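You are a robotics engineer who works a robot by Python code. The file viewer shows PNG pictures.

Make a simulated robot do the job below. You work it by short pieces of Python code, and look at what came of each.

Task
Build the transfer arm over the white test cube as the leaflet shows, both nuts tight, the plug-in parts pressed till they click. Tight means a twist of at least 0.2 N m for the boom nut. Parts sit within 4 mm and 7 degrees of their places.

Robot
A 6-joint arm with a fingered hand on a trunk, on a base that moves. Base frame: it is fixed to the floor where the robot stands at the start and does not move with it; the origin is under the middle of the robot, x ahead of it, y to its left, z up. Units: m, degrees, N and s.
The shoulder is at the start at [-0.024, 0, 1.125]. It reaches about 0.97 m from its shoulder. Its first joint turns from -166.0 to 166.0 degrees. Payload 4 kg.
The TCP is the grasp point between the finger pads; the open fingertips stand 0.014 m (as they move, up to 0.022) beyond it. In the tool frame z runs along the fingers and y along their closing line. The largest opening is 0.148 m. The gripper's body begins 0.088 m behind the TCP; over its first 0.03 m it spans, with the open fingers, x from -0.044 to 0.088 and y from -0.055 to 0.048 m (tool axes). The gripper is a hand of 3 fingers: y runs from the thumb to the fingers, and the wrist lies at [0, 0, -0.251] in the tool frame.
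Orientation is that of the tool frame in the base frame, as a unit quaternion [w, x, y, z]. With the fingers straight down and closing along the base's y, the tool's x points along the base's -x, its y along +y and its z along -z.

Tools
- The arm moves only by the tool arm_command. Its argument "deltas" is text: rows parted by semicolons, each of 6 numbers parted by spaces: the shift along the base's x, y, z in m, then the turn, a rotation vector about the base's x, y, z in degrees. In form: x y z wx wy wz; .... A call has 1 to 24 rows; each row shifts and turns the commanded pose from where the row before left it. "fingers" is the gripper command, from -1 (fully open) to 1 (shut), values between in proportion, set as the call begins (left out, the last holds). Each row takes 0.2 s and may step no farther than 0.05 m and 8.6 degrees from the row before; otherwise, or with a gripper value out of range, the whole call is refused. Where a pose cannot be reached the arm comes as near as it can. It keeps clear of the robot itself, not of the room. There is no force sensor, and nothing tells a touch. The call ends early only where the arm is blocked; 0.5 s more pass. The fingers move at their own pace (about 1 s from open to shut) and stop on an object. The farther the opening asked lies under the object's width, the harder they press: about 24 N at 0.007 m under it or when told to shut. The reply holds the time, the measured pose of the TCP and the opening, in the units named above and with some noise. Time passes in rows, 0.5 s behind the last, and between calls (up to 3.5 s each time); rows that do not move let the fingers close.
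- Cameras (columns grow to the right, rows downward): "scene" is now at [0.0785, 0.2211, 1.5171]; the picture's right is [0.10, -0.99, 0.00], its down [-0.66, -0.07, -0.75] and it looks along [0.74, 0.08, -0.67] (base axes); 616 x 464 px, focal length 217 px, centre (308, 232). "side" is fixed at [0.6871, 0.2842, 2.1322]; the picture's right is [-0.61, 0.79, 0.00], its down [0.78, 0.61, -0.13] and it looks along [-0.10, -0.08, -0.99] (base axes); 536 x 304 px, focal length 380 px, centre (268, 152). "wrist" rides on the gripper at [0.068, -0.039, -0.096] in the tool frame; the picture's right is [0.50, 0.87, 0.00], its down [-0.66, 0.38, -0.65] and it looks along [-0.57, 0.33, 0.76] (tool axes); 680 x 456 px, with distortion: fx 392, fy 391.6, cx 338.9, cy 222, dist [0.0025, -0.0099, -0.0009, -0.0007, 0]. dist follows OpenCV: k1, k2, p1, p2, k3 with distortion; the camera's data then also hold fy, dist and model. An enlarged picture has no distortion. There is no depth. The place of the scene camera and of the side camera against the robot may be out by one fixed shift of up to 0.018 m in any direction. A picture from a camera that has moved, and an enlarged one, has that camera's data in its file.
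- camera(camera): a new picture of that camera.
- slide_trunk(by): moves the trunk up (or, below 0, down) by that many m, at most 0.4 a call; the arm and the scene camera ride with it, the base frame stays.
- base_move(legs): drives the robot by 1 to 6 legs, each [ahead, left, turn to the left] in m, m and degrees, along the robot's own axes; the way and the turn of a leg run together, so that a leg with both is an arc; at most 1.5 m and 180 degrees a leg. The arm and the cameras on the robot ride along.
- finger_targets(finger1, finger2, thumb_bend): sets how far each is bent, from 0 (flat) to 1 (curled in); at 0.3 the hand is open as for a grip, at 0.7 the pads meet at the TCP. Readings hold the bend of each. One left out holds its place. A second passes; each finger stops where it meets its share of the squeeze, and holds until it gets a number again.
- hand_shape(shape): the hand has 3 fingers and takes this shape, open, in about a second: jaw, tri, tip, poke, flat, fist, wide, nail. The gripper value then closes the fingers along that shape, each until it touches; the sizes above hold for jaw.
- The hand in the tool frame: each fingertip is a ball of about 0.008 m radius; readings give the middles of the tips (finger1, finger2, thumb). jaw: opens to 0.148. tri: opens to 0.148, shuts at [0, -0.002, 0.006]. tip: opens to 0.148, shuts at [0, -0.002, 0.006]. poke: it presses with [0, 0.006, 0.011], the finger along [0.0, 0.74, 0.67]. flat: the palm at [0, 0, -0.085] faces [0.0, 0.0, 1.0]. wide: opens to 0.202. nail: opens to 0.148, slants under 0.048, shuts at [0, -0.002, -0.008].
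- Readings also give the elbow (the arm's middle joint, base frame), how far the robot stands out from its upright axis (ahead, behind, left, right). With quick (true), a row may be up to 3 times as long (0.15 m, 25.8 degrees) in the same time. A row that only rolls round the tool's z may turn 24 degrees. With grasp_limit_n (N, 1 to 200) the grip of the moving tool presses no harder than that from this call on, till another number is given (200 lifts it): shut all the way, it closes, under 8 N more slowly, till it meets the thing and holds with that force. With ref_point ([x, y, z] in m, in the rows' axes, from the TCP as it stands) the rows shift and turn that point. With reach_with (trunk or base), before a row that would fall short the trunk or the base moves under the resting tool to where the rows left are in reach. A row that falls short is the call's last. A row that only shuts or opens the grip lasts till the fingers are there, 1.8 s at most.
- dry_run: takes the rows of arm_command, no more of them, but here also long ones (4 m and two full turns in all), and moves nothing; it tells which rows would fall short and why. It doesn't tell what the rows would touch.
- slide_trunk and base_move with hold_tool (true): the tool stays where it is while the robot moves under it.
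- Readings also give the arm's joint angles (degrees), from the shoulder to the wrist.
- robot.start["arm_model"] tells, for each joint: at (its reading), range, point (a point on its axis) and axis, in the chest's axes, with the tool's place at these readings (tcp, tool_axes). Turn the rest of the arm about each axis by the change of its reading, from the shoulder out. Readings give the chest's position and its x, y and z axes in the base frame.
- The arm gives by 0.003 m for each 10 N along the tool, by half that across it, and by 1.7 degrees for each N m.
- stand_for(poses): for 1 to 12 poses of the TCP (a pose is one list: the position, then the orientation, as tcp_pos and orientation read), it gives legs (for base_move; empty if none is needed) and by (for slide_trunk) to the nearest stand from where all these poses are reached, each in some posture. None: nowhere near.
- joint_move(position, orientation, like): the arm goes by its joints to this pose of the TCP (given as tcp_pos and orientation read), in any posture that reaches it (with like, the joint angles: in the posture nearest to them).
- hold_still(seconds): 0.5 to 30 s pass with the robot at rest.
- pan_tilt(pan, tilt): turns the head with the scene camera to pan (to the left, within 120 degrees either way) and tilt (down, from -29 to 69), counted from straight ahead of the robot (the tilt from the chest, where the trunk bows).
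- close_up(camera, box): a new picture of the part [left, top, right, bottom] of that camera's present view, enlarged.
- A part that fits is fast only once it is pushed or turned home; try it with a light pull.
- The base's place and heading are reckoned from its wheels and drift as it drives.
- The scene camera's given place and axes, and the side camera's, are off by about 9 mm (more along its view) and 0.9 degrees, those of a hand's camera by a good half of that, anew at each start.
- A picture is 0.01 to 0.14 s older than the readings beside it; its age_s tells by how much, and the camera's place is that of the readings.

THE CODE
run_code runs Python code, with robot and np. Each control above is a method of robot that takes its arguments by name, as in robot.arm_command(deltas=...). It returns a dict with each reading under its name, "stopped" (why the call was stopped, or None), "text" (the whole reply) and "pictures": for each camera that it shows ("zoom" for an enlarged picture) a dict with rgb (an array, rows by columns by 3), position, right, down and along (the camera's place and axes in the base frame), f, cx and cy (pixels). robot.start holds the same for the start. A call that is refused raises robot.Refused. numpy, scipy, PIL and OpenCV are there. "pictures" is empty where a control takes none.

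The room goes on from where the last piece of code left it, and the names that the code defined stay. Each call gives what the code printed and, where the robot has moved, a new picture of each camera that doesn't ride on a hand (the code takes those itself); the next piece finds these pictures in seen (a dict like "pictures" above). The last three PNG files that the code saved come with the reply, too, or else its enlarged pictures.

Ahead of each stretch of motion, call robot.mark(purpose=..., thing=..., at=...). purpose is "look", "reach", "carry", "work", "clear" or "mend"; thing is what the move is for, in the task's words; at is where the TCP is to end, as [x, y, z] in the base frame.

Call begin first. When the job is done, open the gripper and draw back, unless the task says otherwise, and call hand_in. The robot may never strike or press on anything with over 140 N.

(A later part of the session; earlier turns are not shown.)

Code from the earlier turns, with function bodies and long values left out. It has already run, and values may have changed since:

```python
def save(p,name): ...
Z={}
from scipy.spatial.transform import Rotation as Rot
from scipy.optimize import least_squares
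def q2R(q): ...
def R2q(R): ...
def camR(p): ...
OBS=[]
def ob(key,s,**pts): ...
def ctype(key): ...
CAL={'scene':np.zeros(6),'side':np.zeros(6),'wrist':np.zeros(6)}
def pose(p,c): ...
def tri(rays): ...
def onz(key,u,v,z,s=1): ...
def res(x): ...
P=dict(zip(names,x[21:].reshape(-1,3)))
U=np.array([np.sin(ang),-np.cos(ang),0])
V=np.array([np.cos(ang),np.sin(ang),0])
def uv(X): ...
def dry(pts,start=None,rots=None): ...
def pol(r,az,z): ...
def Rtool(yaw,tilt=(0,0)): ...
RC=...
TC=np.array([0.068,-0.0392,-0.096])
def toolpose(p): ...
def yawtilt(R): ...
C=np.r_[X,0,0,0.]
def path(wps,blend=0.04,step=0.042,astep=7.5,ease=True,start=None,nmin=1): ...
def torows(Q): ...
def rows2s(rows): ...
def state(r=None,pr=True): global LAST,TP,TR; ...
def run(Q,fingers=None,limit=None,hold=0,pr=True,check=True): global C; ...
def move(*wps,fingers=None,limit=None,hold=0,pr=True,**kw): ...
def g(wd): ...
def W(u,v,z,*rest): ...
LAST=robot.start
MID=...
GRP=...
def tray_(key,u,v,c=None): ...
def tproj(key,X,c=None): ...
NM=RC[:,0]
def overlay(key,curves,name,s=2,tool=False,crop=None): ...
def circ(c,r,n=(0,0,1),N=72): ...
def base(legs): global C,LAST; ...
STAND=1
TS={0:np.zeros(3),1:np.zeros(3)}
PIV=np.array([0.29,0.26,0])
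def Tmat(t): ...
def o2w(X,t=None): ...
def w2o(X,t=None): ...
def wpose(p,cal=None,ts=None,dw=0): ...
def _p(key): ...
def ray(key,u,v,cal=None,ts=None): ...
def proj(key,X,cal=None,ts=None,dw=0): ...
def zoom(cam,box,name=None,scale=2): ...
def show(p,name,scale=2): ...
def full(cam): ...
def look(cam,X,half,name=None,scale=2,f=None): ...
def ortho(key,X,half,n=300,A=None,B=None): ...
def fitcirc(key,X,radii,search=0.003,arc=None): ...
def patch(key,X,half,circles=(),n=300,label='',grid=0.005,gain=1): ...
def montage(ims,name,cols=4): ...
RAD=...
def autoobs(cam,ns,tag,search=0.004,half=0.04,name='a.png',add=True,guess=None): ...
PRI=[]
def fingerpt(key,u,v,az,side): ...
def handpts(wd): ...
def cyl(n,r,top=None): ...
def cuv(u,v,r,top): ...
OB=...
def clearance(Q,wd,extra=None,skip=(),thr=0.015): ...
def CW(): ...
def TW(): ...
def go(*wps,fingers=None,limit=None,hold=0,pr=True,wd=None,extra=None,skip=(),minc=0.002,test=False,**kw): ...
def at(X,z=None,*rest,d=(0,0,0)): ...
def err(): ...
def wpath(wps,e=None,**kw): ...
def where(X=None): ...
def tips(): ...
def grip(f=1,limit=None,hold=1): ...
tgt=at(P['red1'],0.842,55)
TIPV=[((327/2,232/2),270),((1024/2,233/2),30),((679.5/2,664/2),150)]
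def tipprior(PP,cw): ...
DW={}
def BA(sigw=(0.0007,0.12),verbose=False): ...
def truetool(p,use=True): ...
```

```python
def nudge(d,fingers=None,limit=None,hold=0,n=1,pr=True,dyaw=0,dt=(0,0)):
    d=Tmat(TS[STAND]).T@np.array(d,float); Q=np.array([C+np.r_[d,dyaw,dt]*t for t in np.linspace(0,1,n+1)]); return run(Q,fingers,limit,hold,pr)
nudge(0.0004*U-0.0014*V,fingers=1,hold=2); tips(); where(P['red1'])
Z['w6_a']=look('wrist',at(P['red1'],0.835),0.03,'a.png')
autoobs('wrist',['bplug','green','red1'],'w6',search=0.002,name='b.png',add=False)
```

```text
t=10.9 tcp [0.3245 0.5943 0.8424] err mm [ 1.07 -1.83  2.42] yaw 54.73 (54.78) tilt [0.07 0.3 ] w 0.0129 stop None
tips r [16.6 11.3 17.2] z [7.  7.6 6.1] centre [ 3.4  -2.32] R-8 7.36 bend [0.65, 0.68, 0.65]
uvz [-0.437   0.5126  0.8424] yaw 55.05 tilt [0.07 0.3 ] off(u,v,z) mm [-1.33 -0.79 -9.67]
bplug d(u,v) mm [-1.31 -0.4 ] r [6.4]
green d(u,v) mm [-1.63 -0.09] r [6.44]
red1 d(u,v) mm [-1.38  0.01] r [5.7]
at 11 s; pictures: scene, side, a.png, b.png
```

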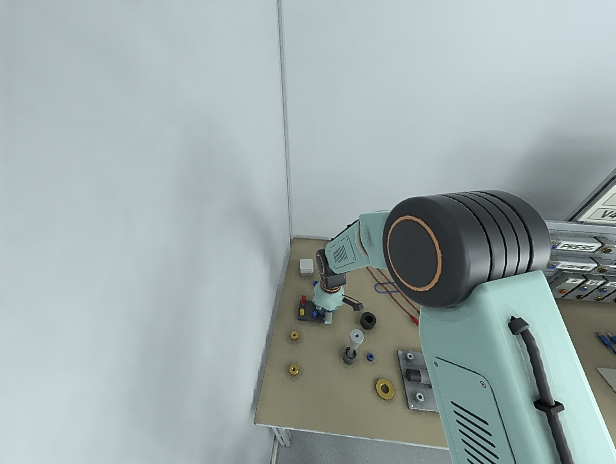

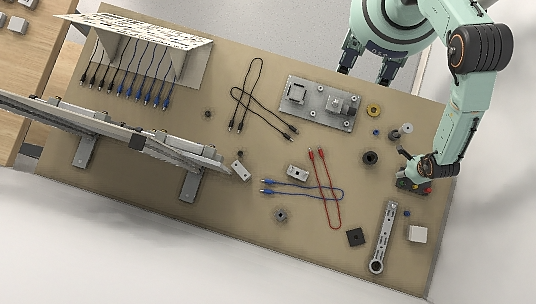

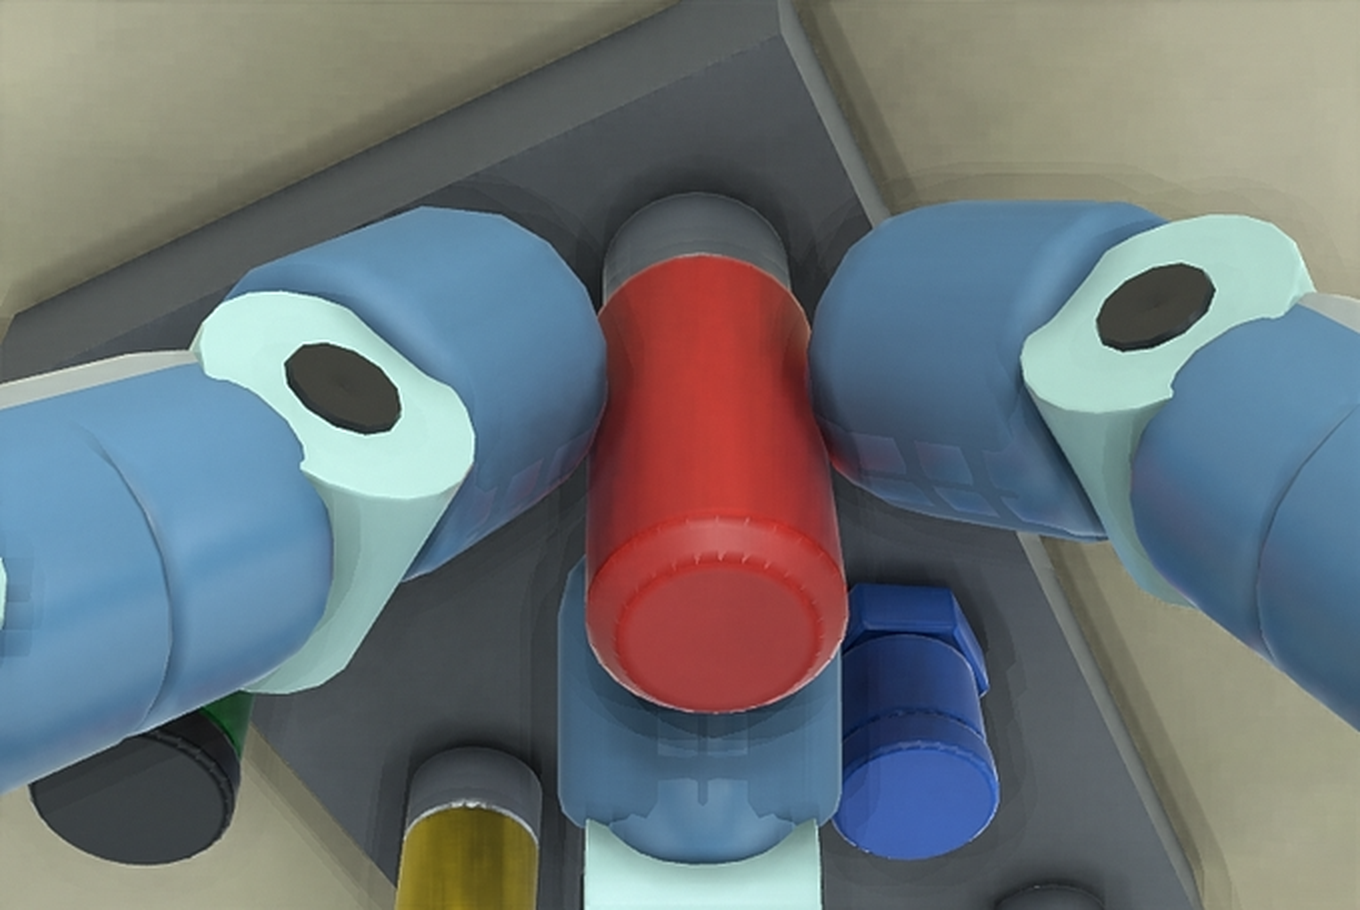

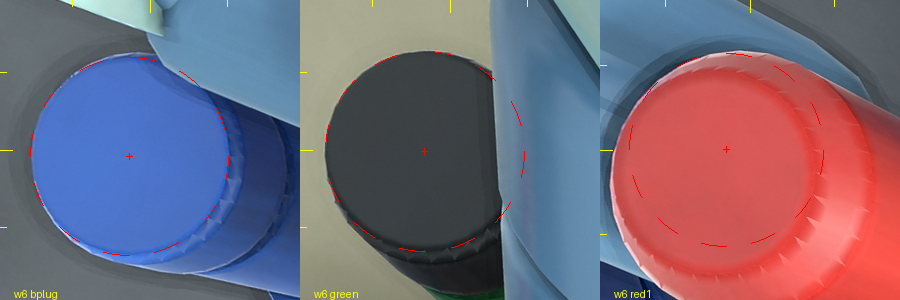

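```python
print(LAST['fingertips'])
autoobs('wrist',['bplug','green'],'w6',search=0.002,name=None)
def tipprior(PP,cw):
    r=[]
    for (u,v),az in TIPV:
        X=np.array([0.0268*np.cos(np.radians(az)),0.0268*np.sin(np.radians(az)),0.0045]); o,d=tray_('w1_t',u,v,cw); e=(X-o)-d*((X-o)@d); r+=list(e/0.0012)
    ER=np.array([0.866,-0.5,0]); r.append(((RC@cw[:3])@ER-0.0028)/0.0005)
    return r
PRI[:]=[tipprior]
BA(sigw=(0.0009,0.12))
print('cam offset tool',RC@CAL['wrist'][:3]*1e3)
for k in ['w0_a','w1_a','w2_stem','w3_red1','w5_red1','w6_green']:
    X,R=truetool(Z[k]); X0,R0_=truetool(Z[k],False); print(k,'vision-cam mm',(X-X0)*1e3,'tilt',yawtilt(R)[1],yawtilt(R0_)[1])
X,R=truetool(Z['w6_green']); print('plug in tool',R.T@(P['red1']-X)*1e3)
for n in ['sFL','sFR','sBL','sBR','red1','red2','yel1','yel2','bplug','green','shaft','cFL','washer']: print(n,uv(P[n]))
T=np.array(LAST['fingertips']); oc=TC+RC@CAL['wrist'][:3]; c=R.T@(P['red1']-X)
cv=[]
for t in T:
    t=t.copy(); t[:2]*=1+0.0023/np.linalg.norm(t[:2]); t[2]-=0.0013; cv.append(circ(t,0.0102,t-oc))
overlay('w6_a',cv+[(circ(c,0.0057),'yellow'),(circ(c+[0,0,0.002],0.0079),'yellow'),(circ(c+[0,0,0.034],0.0079),'yellow'),(circ(c+[0,0,0.041],0.007),'yellow')],'a.png',tool=True)
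```

```text
[[0.0143, 0.0085, 0.007], [-0.0101, 0.005, 0.0076], [-0.0004, -0.0172, 0.0061]]
bplug d(u,v) mm [-1.31 -0.4 ] r [6.4]
green d(u,v) mm [-1.63 -0.09] r [6.44]
rms 0.69 wrist [-2.2577  2.5869 -6.9159 -7.0606  2.0004  1.788 ] sd [0.3531 0.7453 1.1486 1.5108 2.2713 2.2534] 
TS [[-0.1449 -2.4314  4.9975]] dw rms [0.4418 0.4666 0.3769 0.5667 0.7969 1.7188]
  big ('s_rack', 'yel2') [-3.4931  0.726 ]
cam offset tool [ 1.0831 -3.2324 -6.928 ]
w0_a vision-cam mm [ 0.3369 -0.1207  1.0045] tilt [0.0738 0.0469] [0.0345 0.0224]
w1_a vision-cam mm [-0.7075  0.2669 -0.23  ] tilt [0.3786 0.4661] [0.3486 0.3797]
w2_stem vision-cam mm [ 0.1362 -0.092   0.2876] tilt [0.0078 0.2458] [0.0505 0.2723]
w3_red1 vision-cam mm [ 0.1908  0.4782 -0.2206] tilt [-0.0396  0.0062] [-0.0826  0.1965]
w5_red1 vision-cam mm [-0.6819  0.3215 -0.304 ] tilt [-0.0853  0.2202] [-0.1227  0.1617]
w6_green vision-cam mm [ 0.5311 -0.6715 -0.3856] tilt [0.0631 0.3177] [0.0683 0.2972]
plug in tool [  2.6127  -1.9314 -14.2887]
sFL [-0.1941  0.3144  0.8303]
sFR [-0.0705  0.3145  0.8304]
sBL [-0.1941  0.4104  0.8303]
sBR [-0.0704  0.4103  0.8302]
red1 [-0.4349  0.5111  0.8563]
red2 [-0.5185  0.5533  0.8563]
yel1 [-0.5186  0.511   0.8447]
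yel2 [-0.4765  0.553   0.8448]
bplug [-0.4763  0.5109  0.8348]
green [-0.4344  0.5529  0.8522]
shaft [-0.1322  0.3627  0.8912]
cFL [-0.2129  0.2997  0.8111]
washer [-0.275   0.3287  0.8101]
at 11 s; pictures: a.png
```

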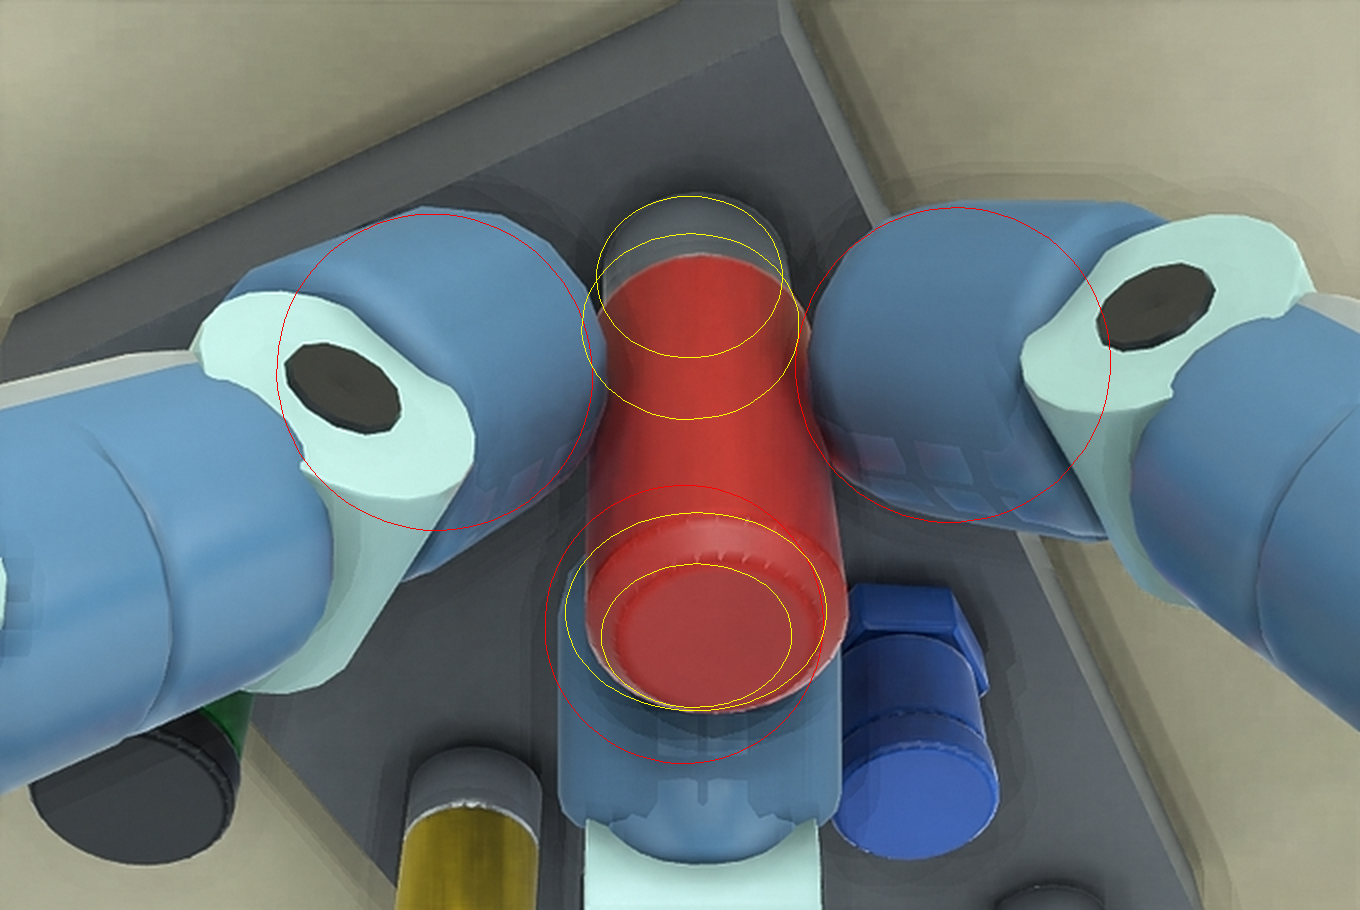

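```python
for n in OB: OB[n]=[(c,r,t+0.006) for c,r,t in OB[n]]
ZT=0.803
E=np.array([0.0015,-0.0024,0.0022,-0.15,-0.03,0.22])
def wpath(wps,e=None,**kw):
    e=E if e is None else np.array(e,float); o=[]
    for q in wps:
        q=list(q); q[:3]=w2o(q[:3])
        if len(q)>3: q[3]-=np.degrees(TS[STAND][2])
        if len(q)==4: q+=[0,0]
        o.append(np.array(q)-e[:len(q)])
    return path(o,**kw)
def CW():
    c=C+E; c[:3]=o2w(c[:3]); c[3]+=np.degrees(TS[STAND][2]); return c
def up(dz,*rest): c=CW(); return [c[0],c[1],c[2]+dz]+list(rest)
def held(z0,z1,r,c=(0,0)): return np.array([[c[0],c[1],z,r] for z in np.linspace(z0,z1-r,5)])
def upd(a=0.4):
    global E
    e=err(); e[:3]=(e[:3]+np.array(LAST['tcp_pos'])-C[:3])/2; E=E+a*(e-E); print('E',np.round(E[:3]*1e3,2),np.round(E[3:],2),'last',np.round(e[:3]*1e3,2))
def carry(lift,*wps,lstep=0.008,**kw):
    # slow straight lift, then on without a stop
    global C
    n=int(np.ceil(lift/lstep)); Q0=np.array([C+np.r_[0,0,lift*t,0,0,0] for t in np.linspace(0,1,n+1)])
    test=kw.pop('test',False); extra=kw.pop('extra',None); skip=kw.pop('skip',()); minc=kw.pop('minc',0.002); fingers=kw.pop('fingers',None); limit=kw.pop('limit',None); wd=kw.pop('wd',LAST['width'] if fingers is None else 0.074*(1-fingers))
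    Q1=wpath(wps,start=Q0[-1],**kw); cl=clearance(Q1,wd,extra,skip); print(len(Q0)+len(Q1)-2,'rows; near:',cl)
    if test: return
    if cl and min(cl.values())<minc*1e3: raise RuntimeError('too near')
    return run(np.vstack([Q0,Q1[1:]]),fingers,limit)
del OB['red1']
robot.mark(purpose='carry',thing='red plug-in part',at=at(P['sFL'],0.857))
carry(0.016,up(0.075),W(-0.27,0.53,0.92,55),at(P['sFL'],0.915,55),at(P['sFL'],0.881,55),extra=held(-0.014,0.04,0.008),blend=[0.03,0.08,0.025])
tips(); where(P['sFL']); upd()
Z['w7_a']=look('wrist',at(P['sFL'],0.855),0.035,'a.png')
Z['sA7']=look('scene',at(P['sFL'],0.85),0.04,'b.png')
```

```text
15 rows; near: {'bplug': 12.9}
t=14.5 tcp [0.2241 0.2961 0.8807] err mm [ 0.27 -2.16  1.91] yaw 54.77 (54.86) tilt [0.08 0.07] w 0.0114 stop None
tips r [15.1  9.3 13.3] z [5.8 4.5 6. ] centre [ 3.56 -1.03] R-8 4.86 bend [0.66, 0.7, 0.66]
uvz [-0.1948  0.3133  0.8807] yaw 55.06 tilt [0.08 0.07] off(u,v,z) mm [-0.65 -1.07 50.4 ]
E [ 1.19 -2.75  2.02] [-0.13  0.    0.25] last [ 0.72 -3.26  1.75]
at 15 s; pictures: scene, side, a.png, b.png
```

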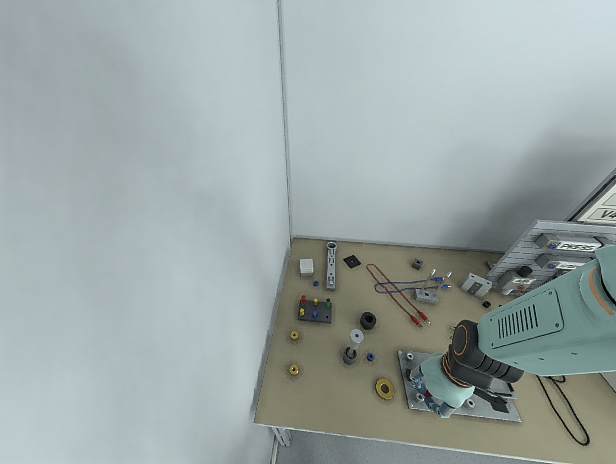

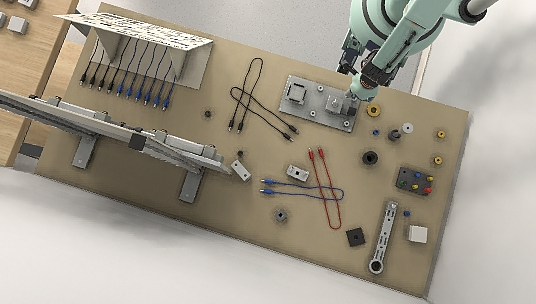

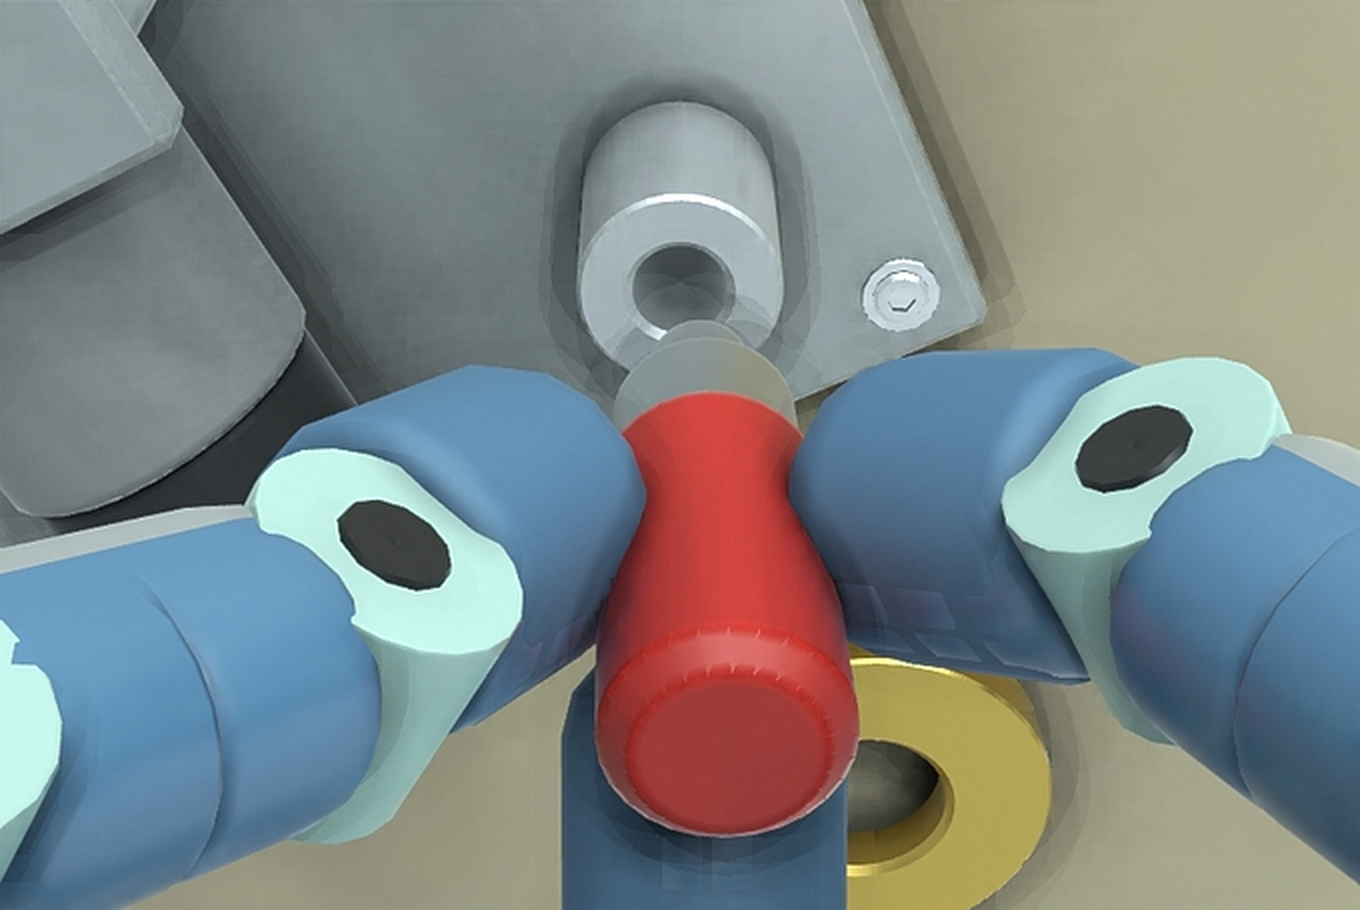

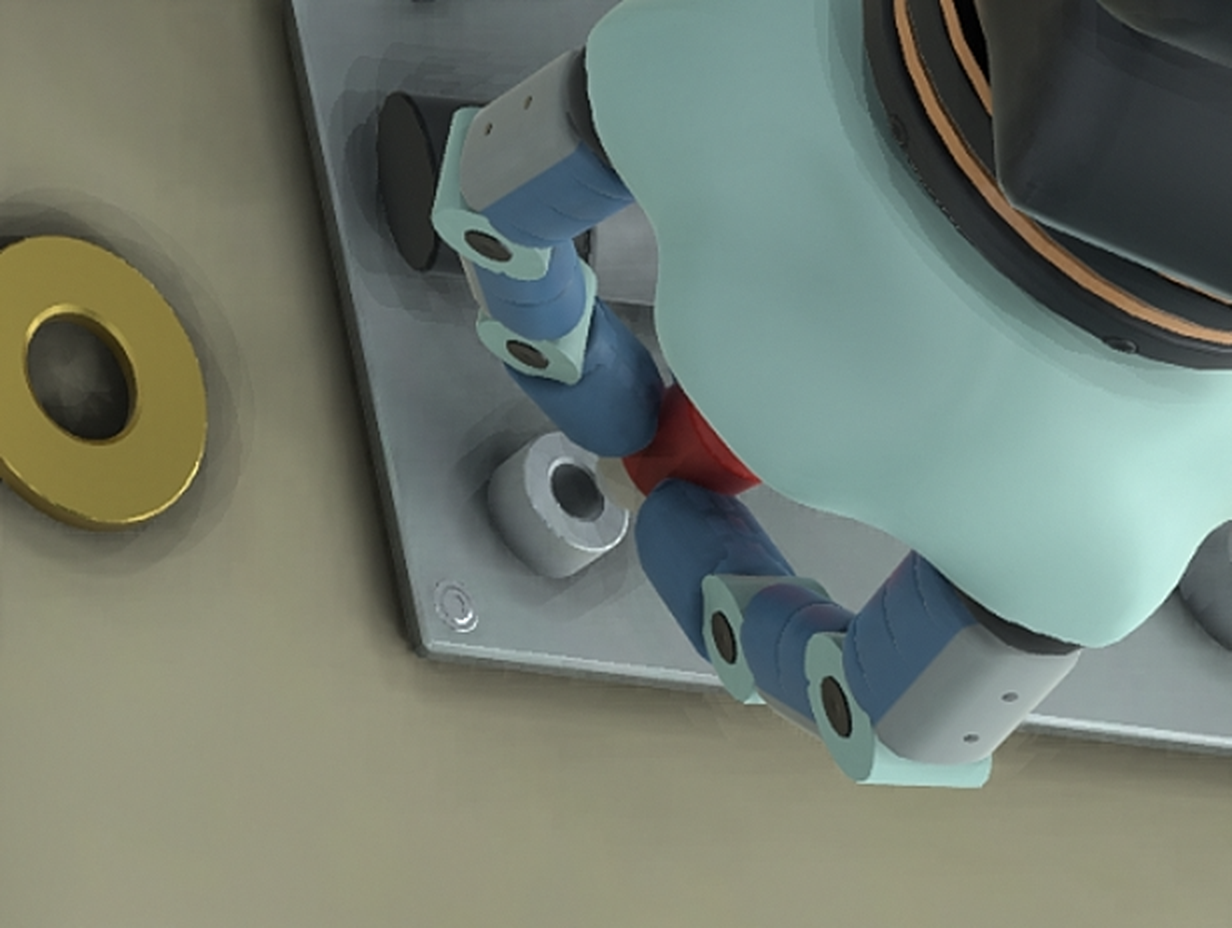

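```python
def wpose(p,cal=None,ts=None,dw=None):
    cal=cal or CAL; ts=ts or TS
    if '_R' not in p: p['_R']=camR(p)
    if dw is None: dw=DW.get(p['stop'] if p['cam']=='wrist' else (p['cam'],p['stop']),0)
    c=cal[{'wrist':'wrist','side':'side','scene':'scene%d'%p['stand']}[p['cam']]]+dw
    o=np.array(p['position'])+p['_R']@c[:3]; R=p['_R']@Rot.from_rotvec(c[3:]).as_matrix()
    if p['cam']=='wrist': t=ts[p['stand']]; return o2w(o,t),Tmat(t)@R
    return o,R
def proj(key,X,cal=None,ts=None,dw=None):
    p=_p(key); o,R=wpose(p,cal,ts,dw); x=(np.asarray(X)-o)@R
    return np.stack([p['cx']+p['f']*x[...,0]/x[...,2],p['cy']+p['f']*x[...,1]/x[...,2]],-1)
NK=[0]
def localize(cam,ns,search=0.003,name=None,manual=(),arcs={},usecmd=True):
    f=full(cam); sk=f['stop'] if cam=='wrist' else (cam,f['stop']); DW.pop(sk,None); L=[]; ims=[]
    for n in ns:
        NK[0]+=1; key='%s%d_%s'%('w' if cam=='wrist' else 's',1000+NK[0],n); Z[key]=look(cam,P[n],RAD[n][-1]*1.5+search,f=f)
        c,r=fitcirc(key,P[n],RAD[n],search,arc=arcs.get(n)); L.append((key,n,*proj(key,c))); print(' ',n,np.round(uv(c-P[n])*1e3,2)[:2],'r',np.round(np.array(r)*1e3,2))
        ims.append(patch(key,P[n],RAD[n][-1]*1.2+search,[(c,rr) for rr in r],label=cam+' '+n))
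    L+=list(manual)
    if name and ims: montage(ims,name)
    m=np.zeros(3)
    if cam=='wrist':
        X0=toolpose(f)[0]; avg=(X0+np.array(LAST['tcp_pos'])+(1.5*(C[:3]+E[:3]) if usecmd else 0))/(3.5 if usecmd else 2); m=camR(f).T@(avg-X0)
    def res(d):
        r=list((d[:3]-m)/0.0006)+list(d[3:]/np.radians(0.1))
        for k,n,u,v in L:
            X=P[n] if isinstance(n,str) else n; dist=np.linalg.norm(X-Z[k]['position']); r+=list((proj(k,X,dw=d)-[u,v])/Z[k]['f']*dist/0.0002)
        return r
    s=least_squares(res,np.zeros(6),x_scale=1e-3,loss='soft_l1',f_scale=2); DW[sk]=s.x; print(' resid',np.round(s.fun,1))
    if cam=='wrist':
        global TT,TTR
        TT,TTR=truetool(f); y,t=yawtilt(TTR); print(' true tcp uvz',uv(TT),'yaw %.2f'%y,'tilt',np.round(t,2),'true-cmd',np.round((w2o(TT)-C[:3])*1e3,2))
    return L,ims
def axis(t): a=np.array([0,0,1.])+t[0]*U+t[1]*V; return a/np.linalg.norm(a)
def edist(key,u,v,kind,c,ax,r):
    o,d=ray(key,u,v)
    if kind=='p':
        e=(c-o)-d*((c-o)@d); R=wpose(Z[key])[1]; return [e@R[:,0],e@R[:,1]]
    if kind=='s':
        n=np.cross(d,ax); return [abs((c-o)@n)/np.linalg.norm(n)-r]
    X=o+d*((c-o)@ax)/(d@ax); return [(np.linalg.norm(X-c)-r)*0.9]
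def fitpart(obs,X0,sx=(.004,.004,.001),st=0.04,free={},sc=2):
    fk=list(free)
    def val(a,x): return x[5+fk.index(a)] if isinstance(a,str) else a
    def res(x):
        ax=axis(x[3:5]); r=list((x[:3]-X0)/np.array(sx))+list(x[3:5]/st)+[(x[5+i]-free[k][0])/free[k][1] for i,k in enumerate(fk)]
        for key,u,v,kind,s,rr in obs:
            r+=[e/(0.00015 if Z[key]['cam']=='wrist' else 0.0004) for e in edist(key,u/sc,v/sc,kind,x[:3]+ax*val(s,x),ax,val(rr,x))]
        return r
    s=least_squares(res,np.r_[X0,0,0,[free[k][0] for k in fk]],x_scale=1e-3); x=s.x
    sd=np.sqrt(np.diag(np.linalg.inv(s.jac.T@s.jac)))
    print('pose uvz',uv(x[:3]),'lean(u,v) deg',np.round(np.degrees(x[3:5]),2),'sd',np.round(sd[:3]*1e3,2),np.round(np.degrees(sd[3:5]),2),{k:round(x[5+i]*1e3,2) for i,k in enumerate(fk)}); print(' resid',np.round(s.fun,1))
    return x[:3],axis(x[3:5]),{k:x[5+i] for i,k in enumerate(fk)}
print('red plug in rack')
o=[('w3_a',686,562,'p',0,0),('w3_a',677,222,'c','sb','rb'),('w3_a',672,171,'c','sc','rc'),('w3_a',683,432,'c','st','rb'),('w3_a',553,535,'s',0,'rb'),('w3_a',814,535,'s',0,'rb'),('w3_a',561,320,'s',0,'rb'),('w3_a',791,320,'s',0,'rb'),('w3_a',579,250,'s',0,'rc'),('w3_a',767,245,'s',0,'rc')]
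X,ax,fr=fitpart(o,P['red1'],sx=(.0003,.0003,.0002),st=0.003,free=dict(sb=(-.034,.01),sc=(-.041,.01),st=(-.002,.002),rb=(.008,.002),rc=(.007,.002)))
RAD['cFL']=[.0036]
L,im1=localize('wrist',['sFL','cFL'],arcs={'sFL':(-150,110)})
L,im2=localize('scene',['sFL','washer','blueA'])
montage(im1+im2,'c.png',5)
Z['w7_b']=look('wrist',at(P['sFL'],0.845),0.014,'a.png')
Z['sA7b']=look('scene',at(P['sFL'],0.85),0.01,'b.png')
```

```text
red plug in rack
pose uvz [-0.4344  0.511   0.8561] lean(u,v) deg [-0.04 -0.09] sd [0.07 0.17 0.19] [0.16 0.13] {'sb': np.float64(-30.78), 'sc': np.float64(-41.78), 'st': np.float64(-1.69), 'rb': np.float64(8.03), 'rc': np.float64(6.92)}
 resid [ 0.3 -1.6 -0.6 -0.3 -0.6  0.3 -0.1  0.2  0.  -0.  -0.7  1.  -0.   0.  -0.  -0.  -0.2  0.3 -0.   0.2 -0.3]
  sFL [ 0.76 -0.61] r [4.15 8.87]
  cFL [ 0.75 -0.8 ] r [3.6]
 resid [ 0.5  2.1  0.5 -0.9  0.1  0.1  0.8  0.2 -0.6  0.3]
 true tcp uvz [-0.195   0.3139  0.8814] yaw 55.06 tilt [0.17 0.07] true-cmd [ 0.71 -1.72  2.57]
  sFL [0.15 0.02] r [4.35 8.83]
  washer [0.09 0.28] r [10.2  22.88]
  blueA [-0.03 -0.08] r [4.46 8.88]
 resid [ 0.   0.1  0.  -0.  -0.   0.1 -0.5 -0.5  0.1  1.7  0.5 -0.9]
at 15 s; pictures: c.png, a.png, b.png
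```

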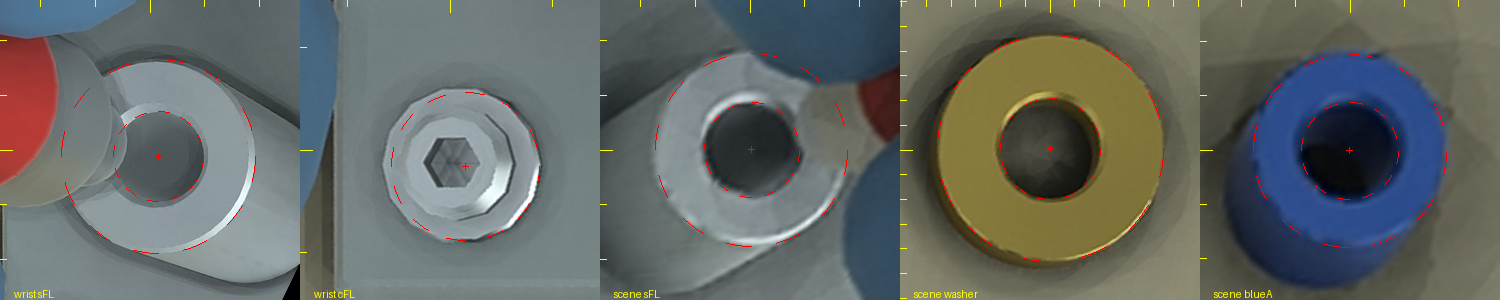

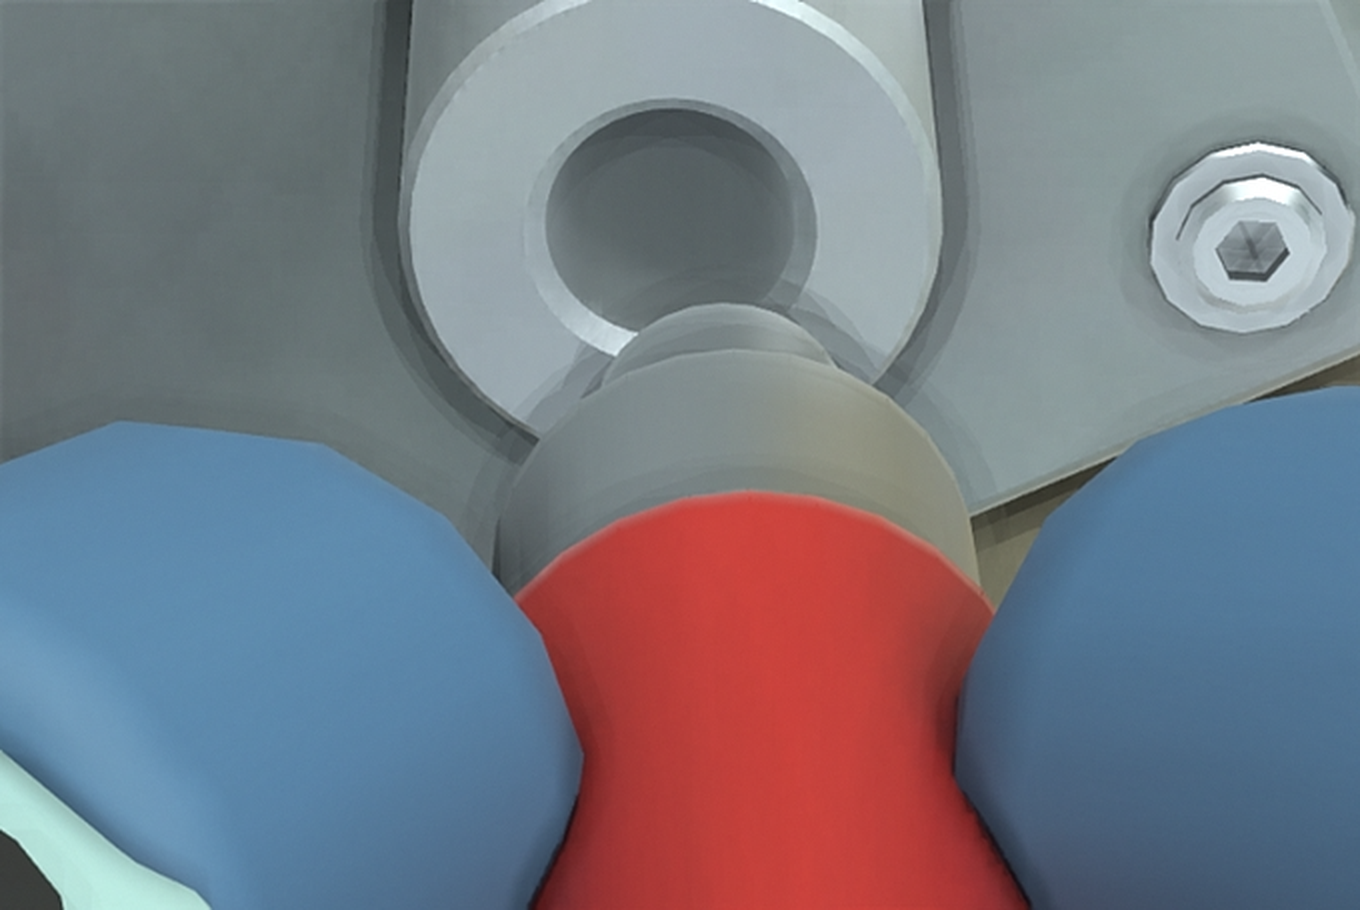

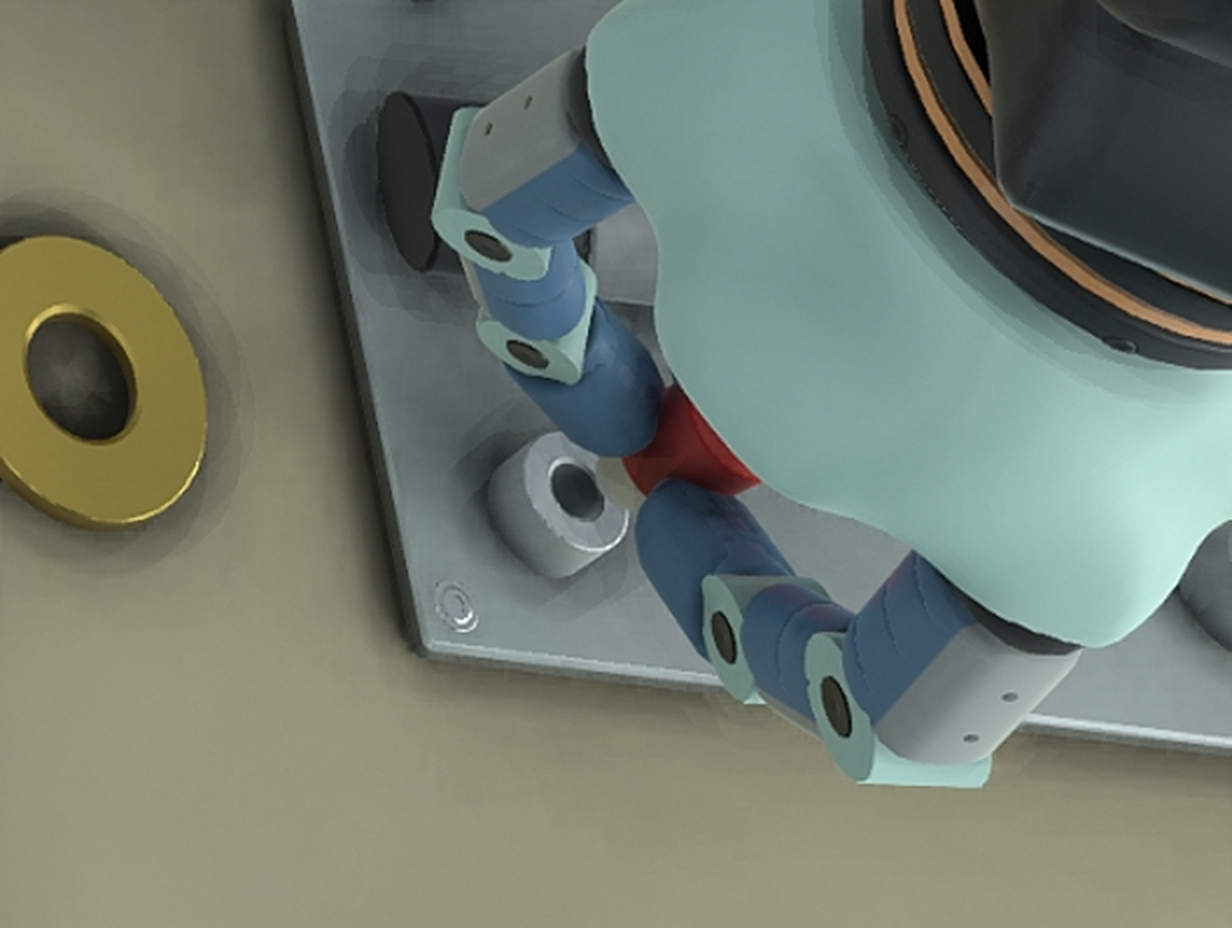

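```python
localize('wrist',['sFL'],arcs={'sFL':(-150,110)})
RB,RCc,SB,SC=.00803,.00692,-.0308,-.0418
o=[('w7_a',728,752,'p',0,0),('w7_a',724,622,'c',-.0017,RB),('w7_a',596,720,'s',0,RB),('w7_a',858,720,'s',0,RB),
('w7_b',752,491,'c',SB,RB),('w7_b',517,599,'c',SB,RB),('w7_b',991,610,'c',SB,RB),('w7_b',738,349,'c',SC,RCc),('w7_b',493,550,'s',0,RCc),('w7_b',976,550,'s',0,RCc),('w7_b',560,419,'c',SC,RCc),('w7_b',920,427,'c',SC,RCc),
('w7_b',722,303,'c','sp','rp'),('w7_b',612,364,'c','sp','rp'),('w7_b',833,360,'c','sp','rp'),
('sA7',623,462,'c',SB,RB),('sA7',645,494,'c',SB,RB),('sA7',598,472,'c',SC,RCc)]
X,ax,fr=fitpart(o,TT+[0,0,0.0143],free=dict(sp=(-.052,.005),rp=(.0038,.0004)))
tipX=X+ax*fr['sp']; print('tip - socket (u,v,z) mm',uv(tipX-P['sFL'])*1e3,'top in tool',TTR.T@(X-TT)*1e3)
def model(X,ax,prof): return [circ(X+ax*s,r,ax) for s,r in prof]
REDP=[(0,.0057),(-.0017,RB),(SB,RB),(SC,RCc),(fr['sp'],fr['rp'])]
overlay('w7_a',model(X,ax,REDP)+[(circ(P['sFL'],.00415),'yellow'),(circ(P['sFL'],.00895),'yellow')],'a.png',crop=(400,50,1000,900))
overlay('sA7',model(X,ax,REDP)+[(circ(P['sFL'],.00415),'yellow')],'b.png',s=4,crop=(900,700,1600,1250))
```

```text
sFL [ 0.76 -0.61] r [4.15 8.87]
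 resid [ 0.6  2.   0.3 -0.8  0.3  0.1  0.2  0.5]
 true tcp uvz [-0.195   0.3138  0.8814] yaw 55.07 tilt [0.17 0.09] true-cmd [ 0.59 -1.81  2.63]
pose uvz [-0.1906  0.3102  0.8969] lean(u,v) deg [ 3.09 -2.55] sd [0.09 0.23 0.27] [0.25 0.17] {'sp': np.float64(-51.58), 'rp': np.float64(3.86)}
 resid [-0.4 -1.4  1.1  1.3 -1.1  0.1  0.1 -0.1  0.1  0.4 -1.3 -1.   0.1 -0.6 -0.9  0.1  0.3  0.7  0.1  0.  -0.1  0.   0.1 -0.7 -1.5  0.6]
tip - socket (u,v,z) mm [ 0.776  -1.9375 15.1009] top in tool [  5.4352  -1.5861 -15.4441]
at 15 s; pictures: a.png, b.png
```

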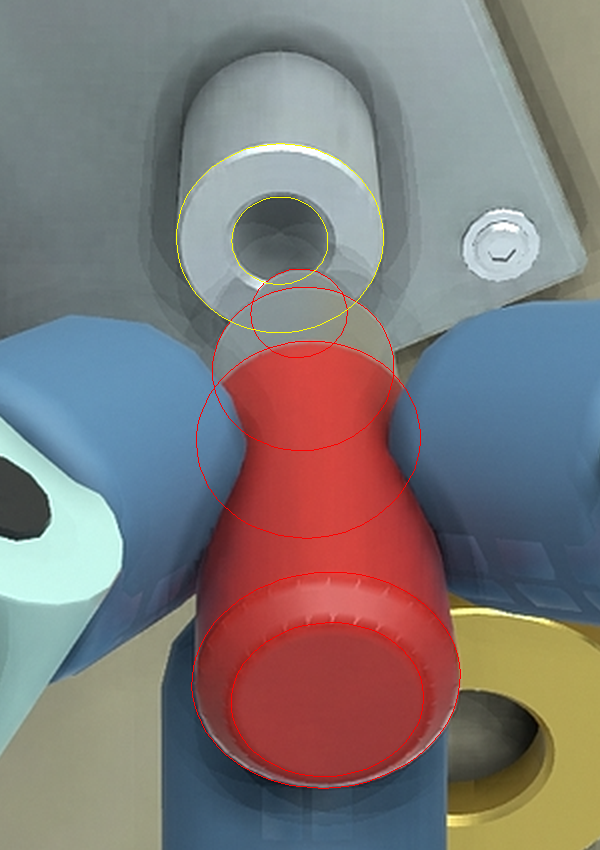

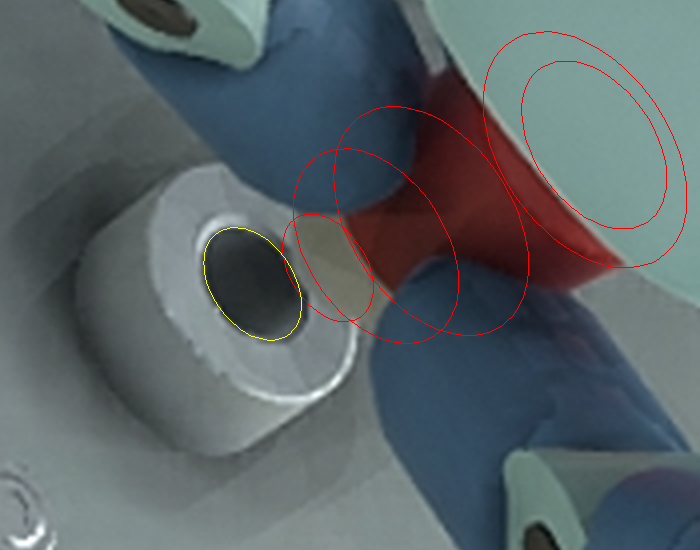

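```python
def alignC(Xref,ax,target,dyaw=0,frac=1.0):
    rv=np.cross(ax,[0,0,1.]); Rc=Rot.from_euler('z',dyaw,degrees=True).as_matrix()@Rot.from_rotvec(rv*frac).as_matrix()
    d=(np.array(target)+Rc@(TT-Xref))-TT; Tm=Tmat(TS[STAND])
    y,t=yawtilt(Tm.T@Rc@Tm@Rtool(C[3],C[4:])); y=C[3]+(y-C[3]+180)%360-180
    return np.r_[C[:3]+Tm.T@d,y,t]
def goC(*Cs,fingers=None,limit=None,hold=0,pr=True,**kw): return run(path(Cs,**kw),fingers,limit,hold,pr)
SP,RP=-0.0516,0.00386
X_t,ax_t=TTR.T@(X-TT),TTR.T@ax
C1=alignC(tipX,ax,P['sFL']+[0,0,0.0035]); print(C,C1)
goC(C1+[0,0,0.004,0,0,0],C1,step=0.008,astep=3,blend=0.002); tips()
localize('wrist',['sFL'],arcs={'sFL':(-140,80)},name='c.png')
X=TT+TTR@X_t; ax=TTR@ax_t; print('predicted tip',uv(X+ax*SP-P['sFL'])*1e3,np.degrees(uv(ax)[:2]))
Z['w8_a']=look('wrist',at(P['sFL'],0.853),0.022)
overlay('w8_a',[(circ(P['sFL'],.00895),'yellow')],'a.png')
```

```text
[ 0.2238  0.2983  0.8788 54.8637  0.03   -0.22  ] [ 0.2262  0.302   0.867  54.8706 -3.7429  1.0873]
t=15.7 tcp [0.2273 0.3    0.8702] err mm [ 1.11 -2.02  3.28] yaw 54.77 (54.87) tilt [-3.52  1.35] w 0.0114 stop None
tips r [15.1  9.3 13.3] z [5.8 4.5 6. ] centre [ 3.56 -1.03] R-8 4.86 bend [0.66, 0.7, 0.66]
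  sFL [0.59 0.08] r [4.15 8.95]
 resid [ 0.5  1.6  0.3 -0.6  0.2  0.1  0.2  0.4]
 true tcp uvz [-0.198   0.3177  0.8698] yaw 55.07 tilt [-3.46  1.34] true-cmd [ 0.86 -1.41  2.8 ]
predicted tip [-0.3558  0.4408  3.6352] [ 0.1358 -0.0893]
at 16 s; pictures: scene, side, c.png, a.png
```

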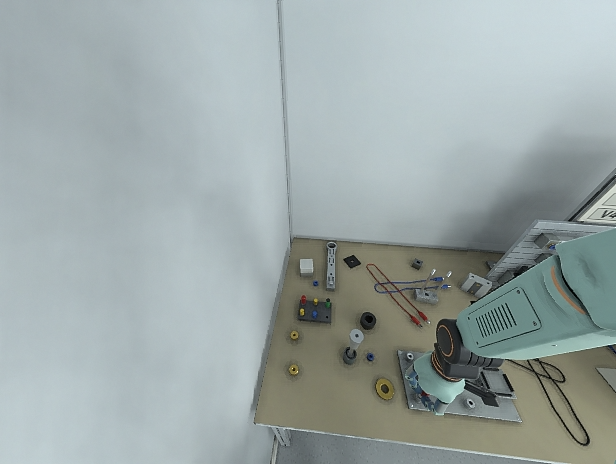

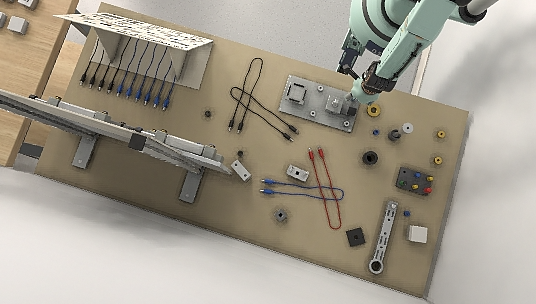

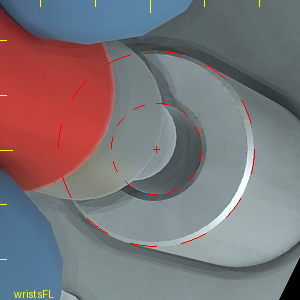

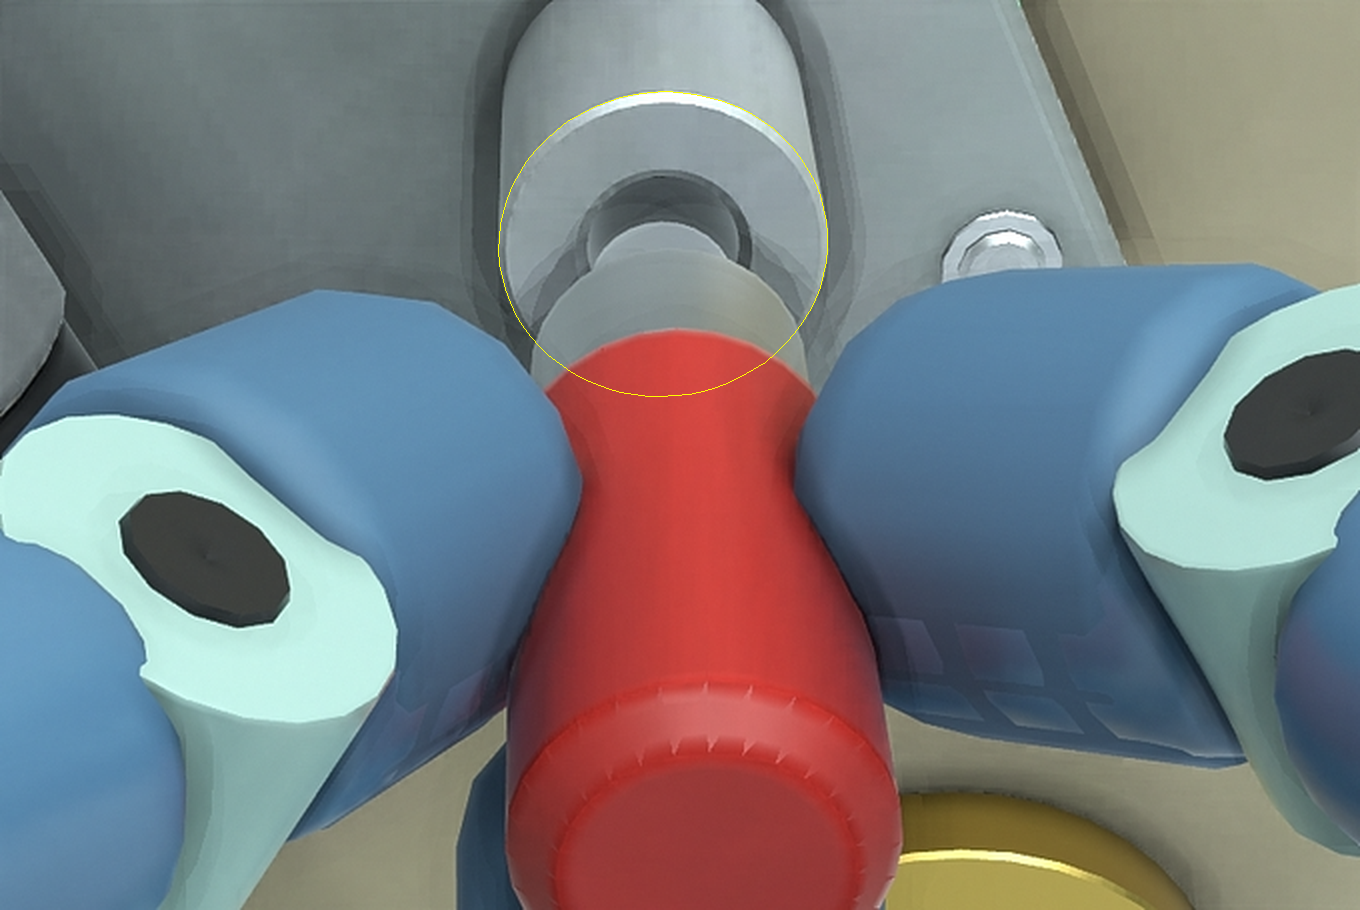

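```python
def down(dz,d=(0,0),step=0.003,hold=0,**kw):
    n=max(1,int(np.ceil(abs(dz)/step))); dd=Tmat(TS[STAND]).T@(d[0]*U+d[1]*V)
    Q=np.array([C+np.r_[dd[:2]*min(1,i),-dz*i/n,0,0,0] for i in range(n+1)]); return run(Q,hold=hold,**kw)
down(0.0125,(0.0003,-0.0004)); tips(); print(LAST['tcp_pos'],C)
localize('wrist',['sFL'],arcs={'sFL':(-110,50)},name='c.png',usecmd=False)
X=TT+TTR@X_t; ax=TTR@ax_t; print('predicted tip',uv(X+ax*SP-P['sFL'])*1e3,np.degrees(uv(ax)[:2]))
Z['w9_a']=look('wrist',at(P['sFL'],0.848),0.026)
overlay('w9_a',[(circ(P['sFL'],.00895),'yellow')]+model(X,ax,REDP[:4]),'a.png')
```

```text
t=17.2 tcp [0.2267 0.2993 0.8583] err mm [ 0.81 -2.28  3.88] yaw 54.74 (54.87) tilt [-3.67  1.35] w 0.012 stop None
tips r [14.7  9.3 13.6] z [5.3 4.5 4.6] centre [ 3.35 -1.28] R-8 4.82 bend [0.67, 0.7, 0.66]
[0.228, 0.2996, 0.8567] [ 0.2259  0.3016  0.8545 54.8706 -3.7429  1.0873]
  sFL [ 0.34 -0.21] r [3.75 8.91]
 resid [ 0.8  0.7  0.1 -0.3  0.3  0.1  0.3  0.2]
 true tcp uvz [-0.1974  0.3173  0.8578] yaw 55.05 tilt [-3.65  1.35] true-cmd [ 0.95 -1.67  3.31]
predicted tip [ 0.3192 -0.0096 -8.3363] [-0.0363 -0.0132]
at 17 s; pictures: scene, side, c.png, a.png
```

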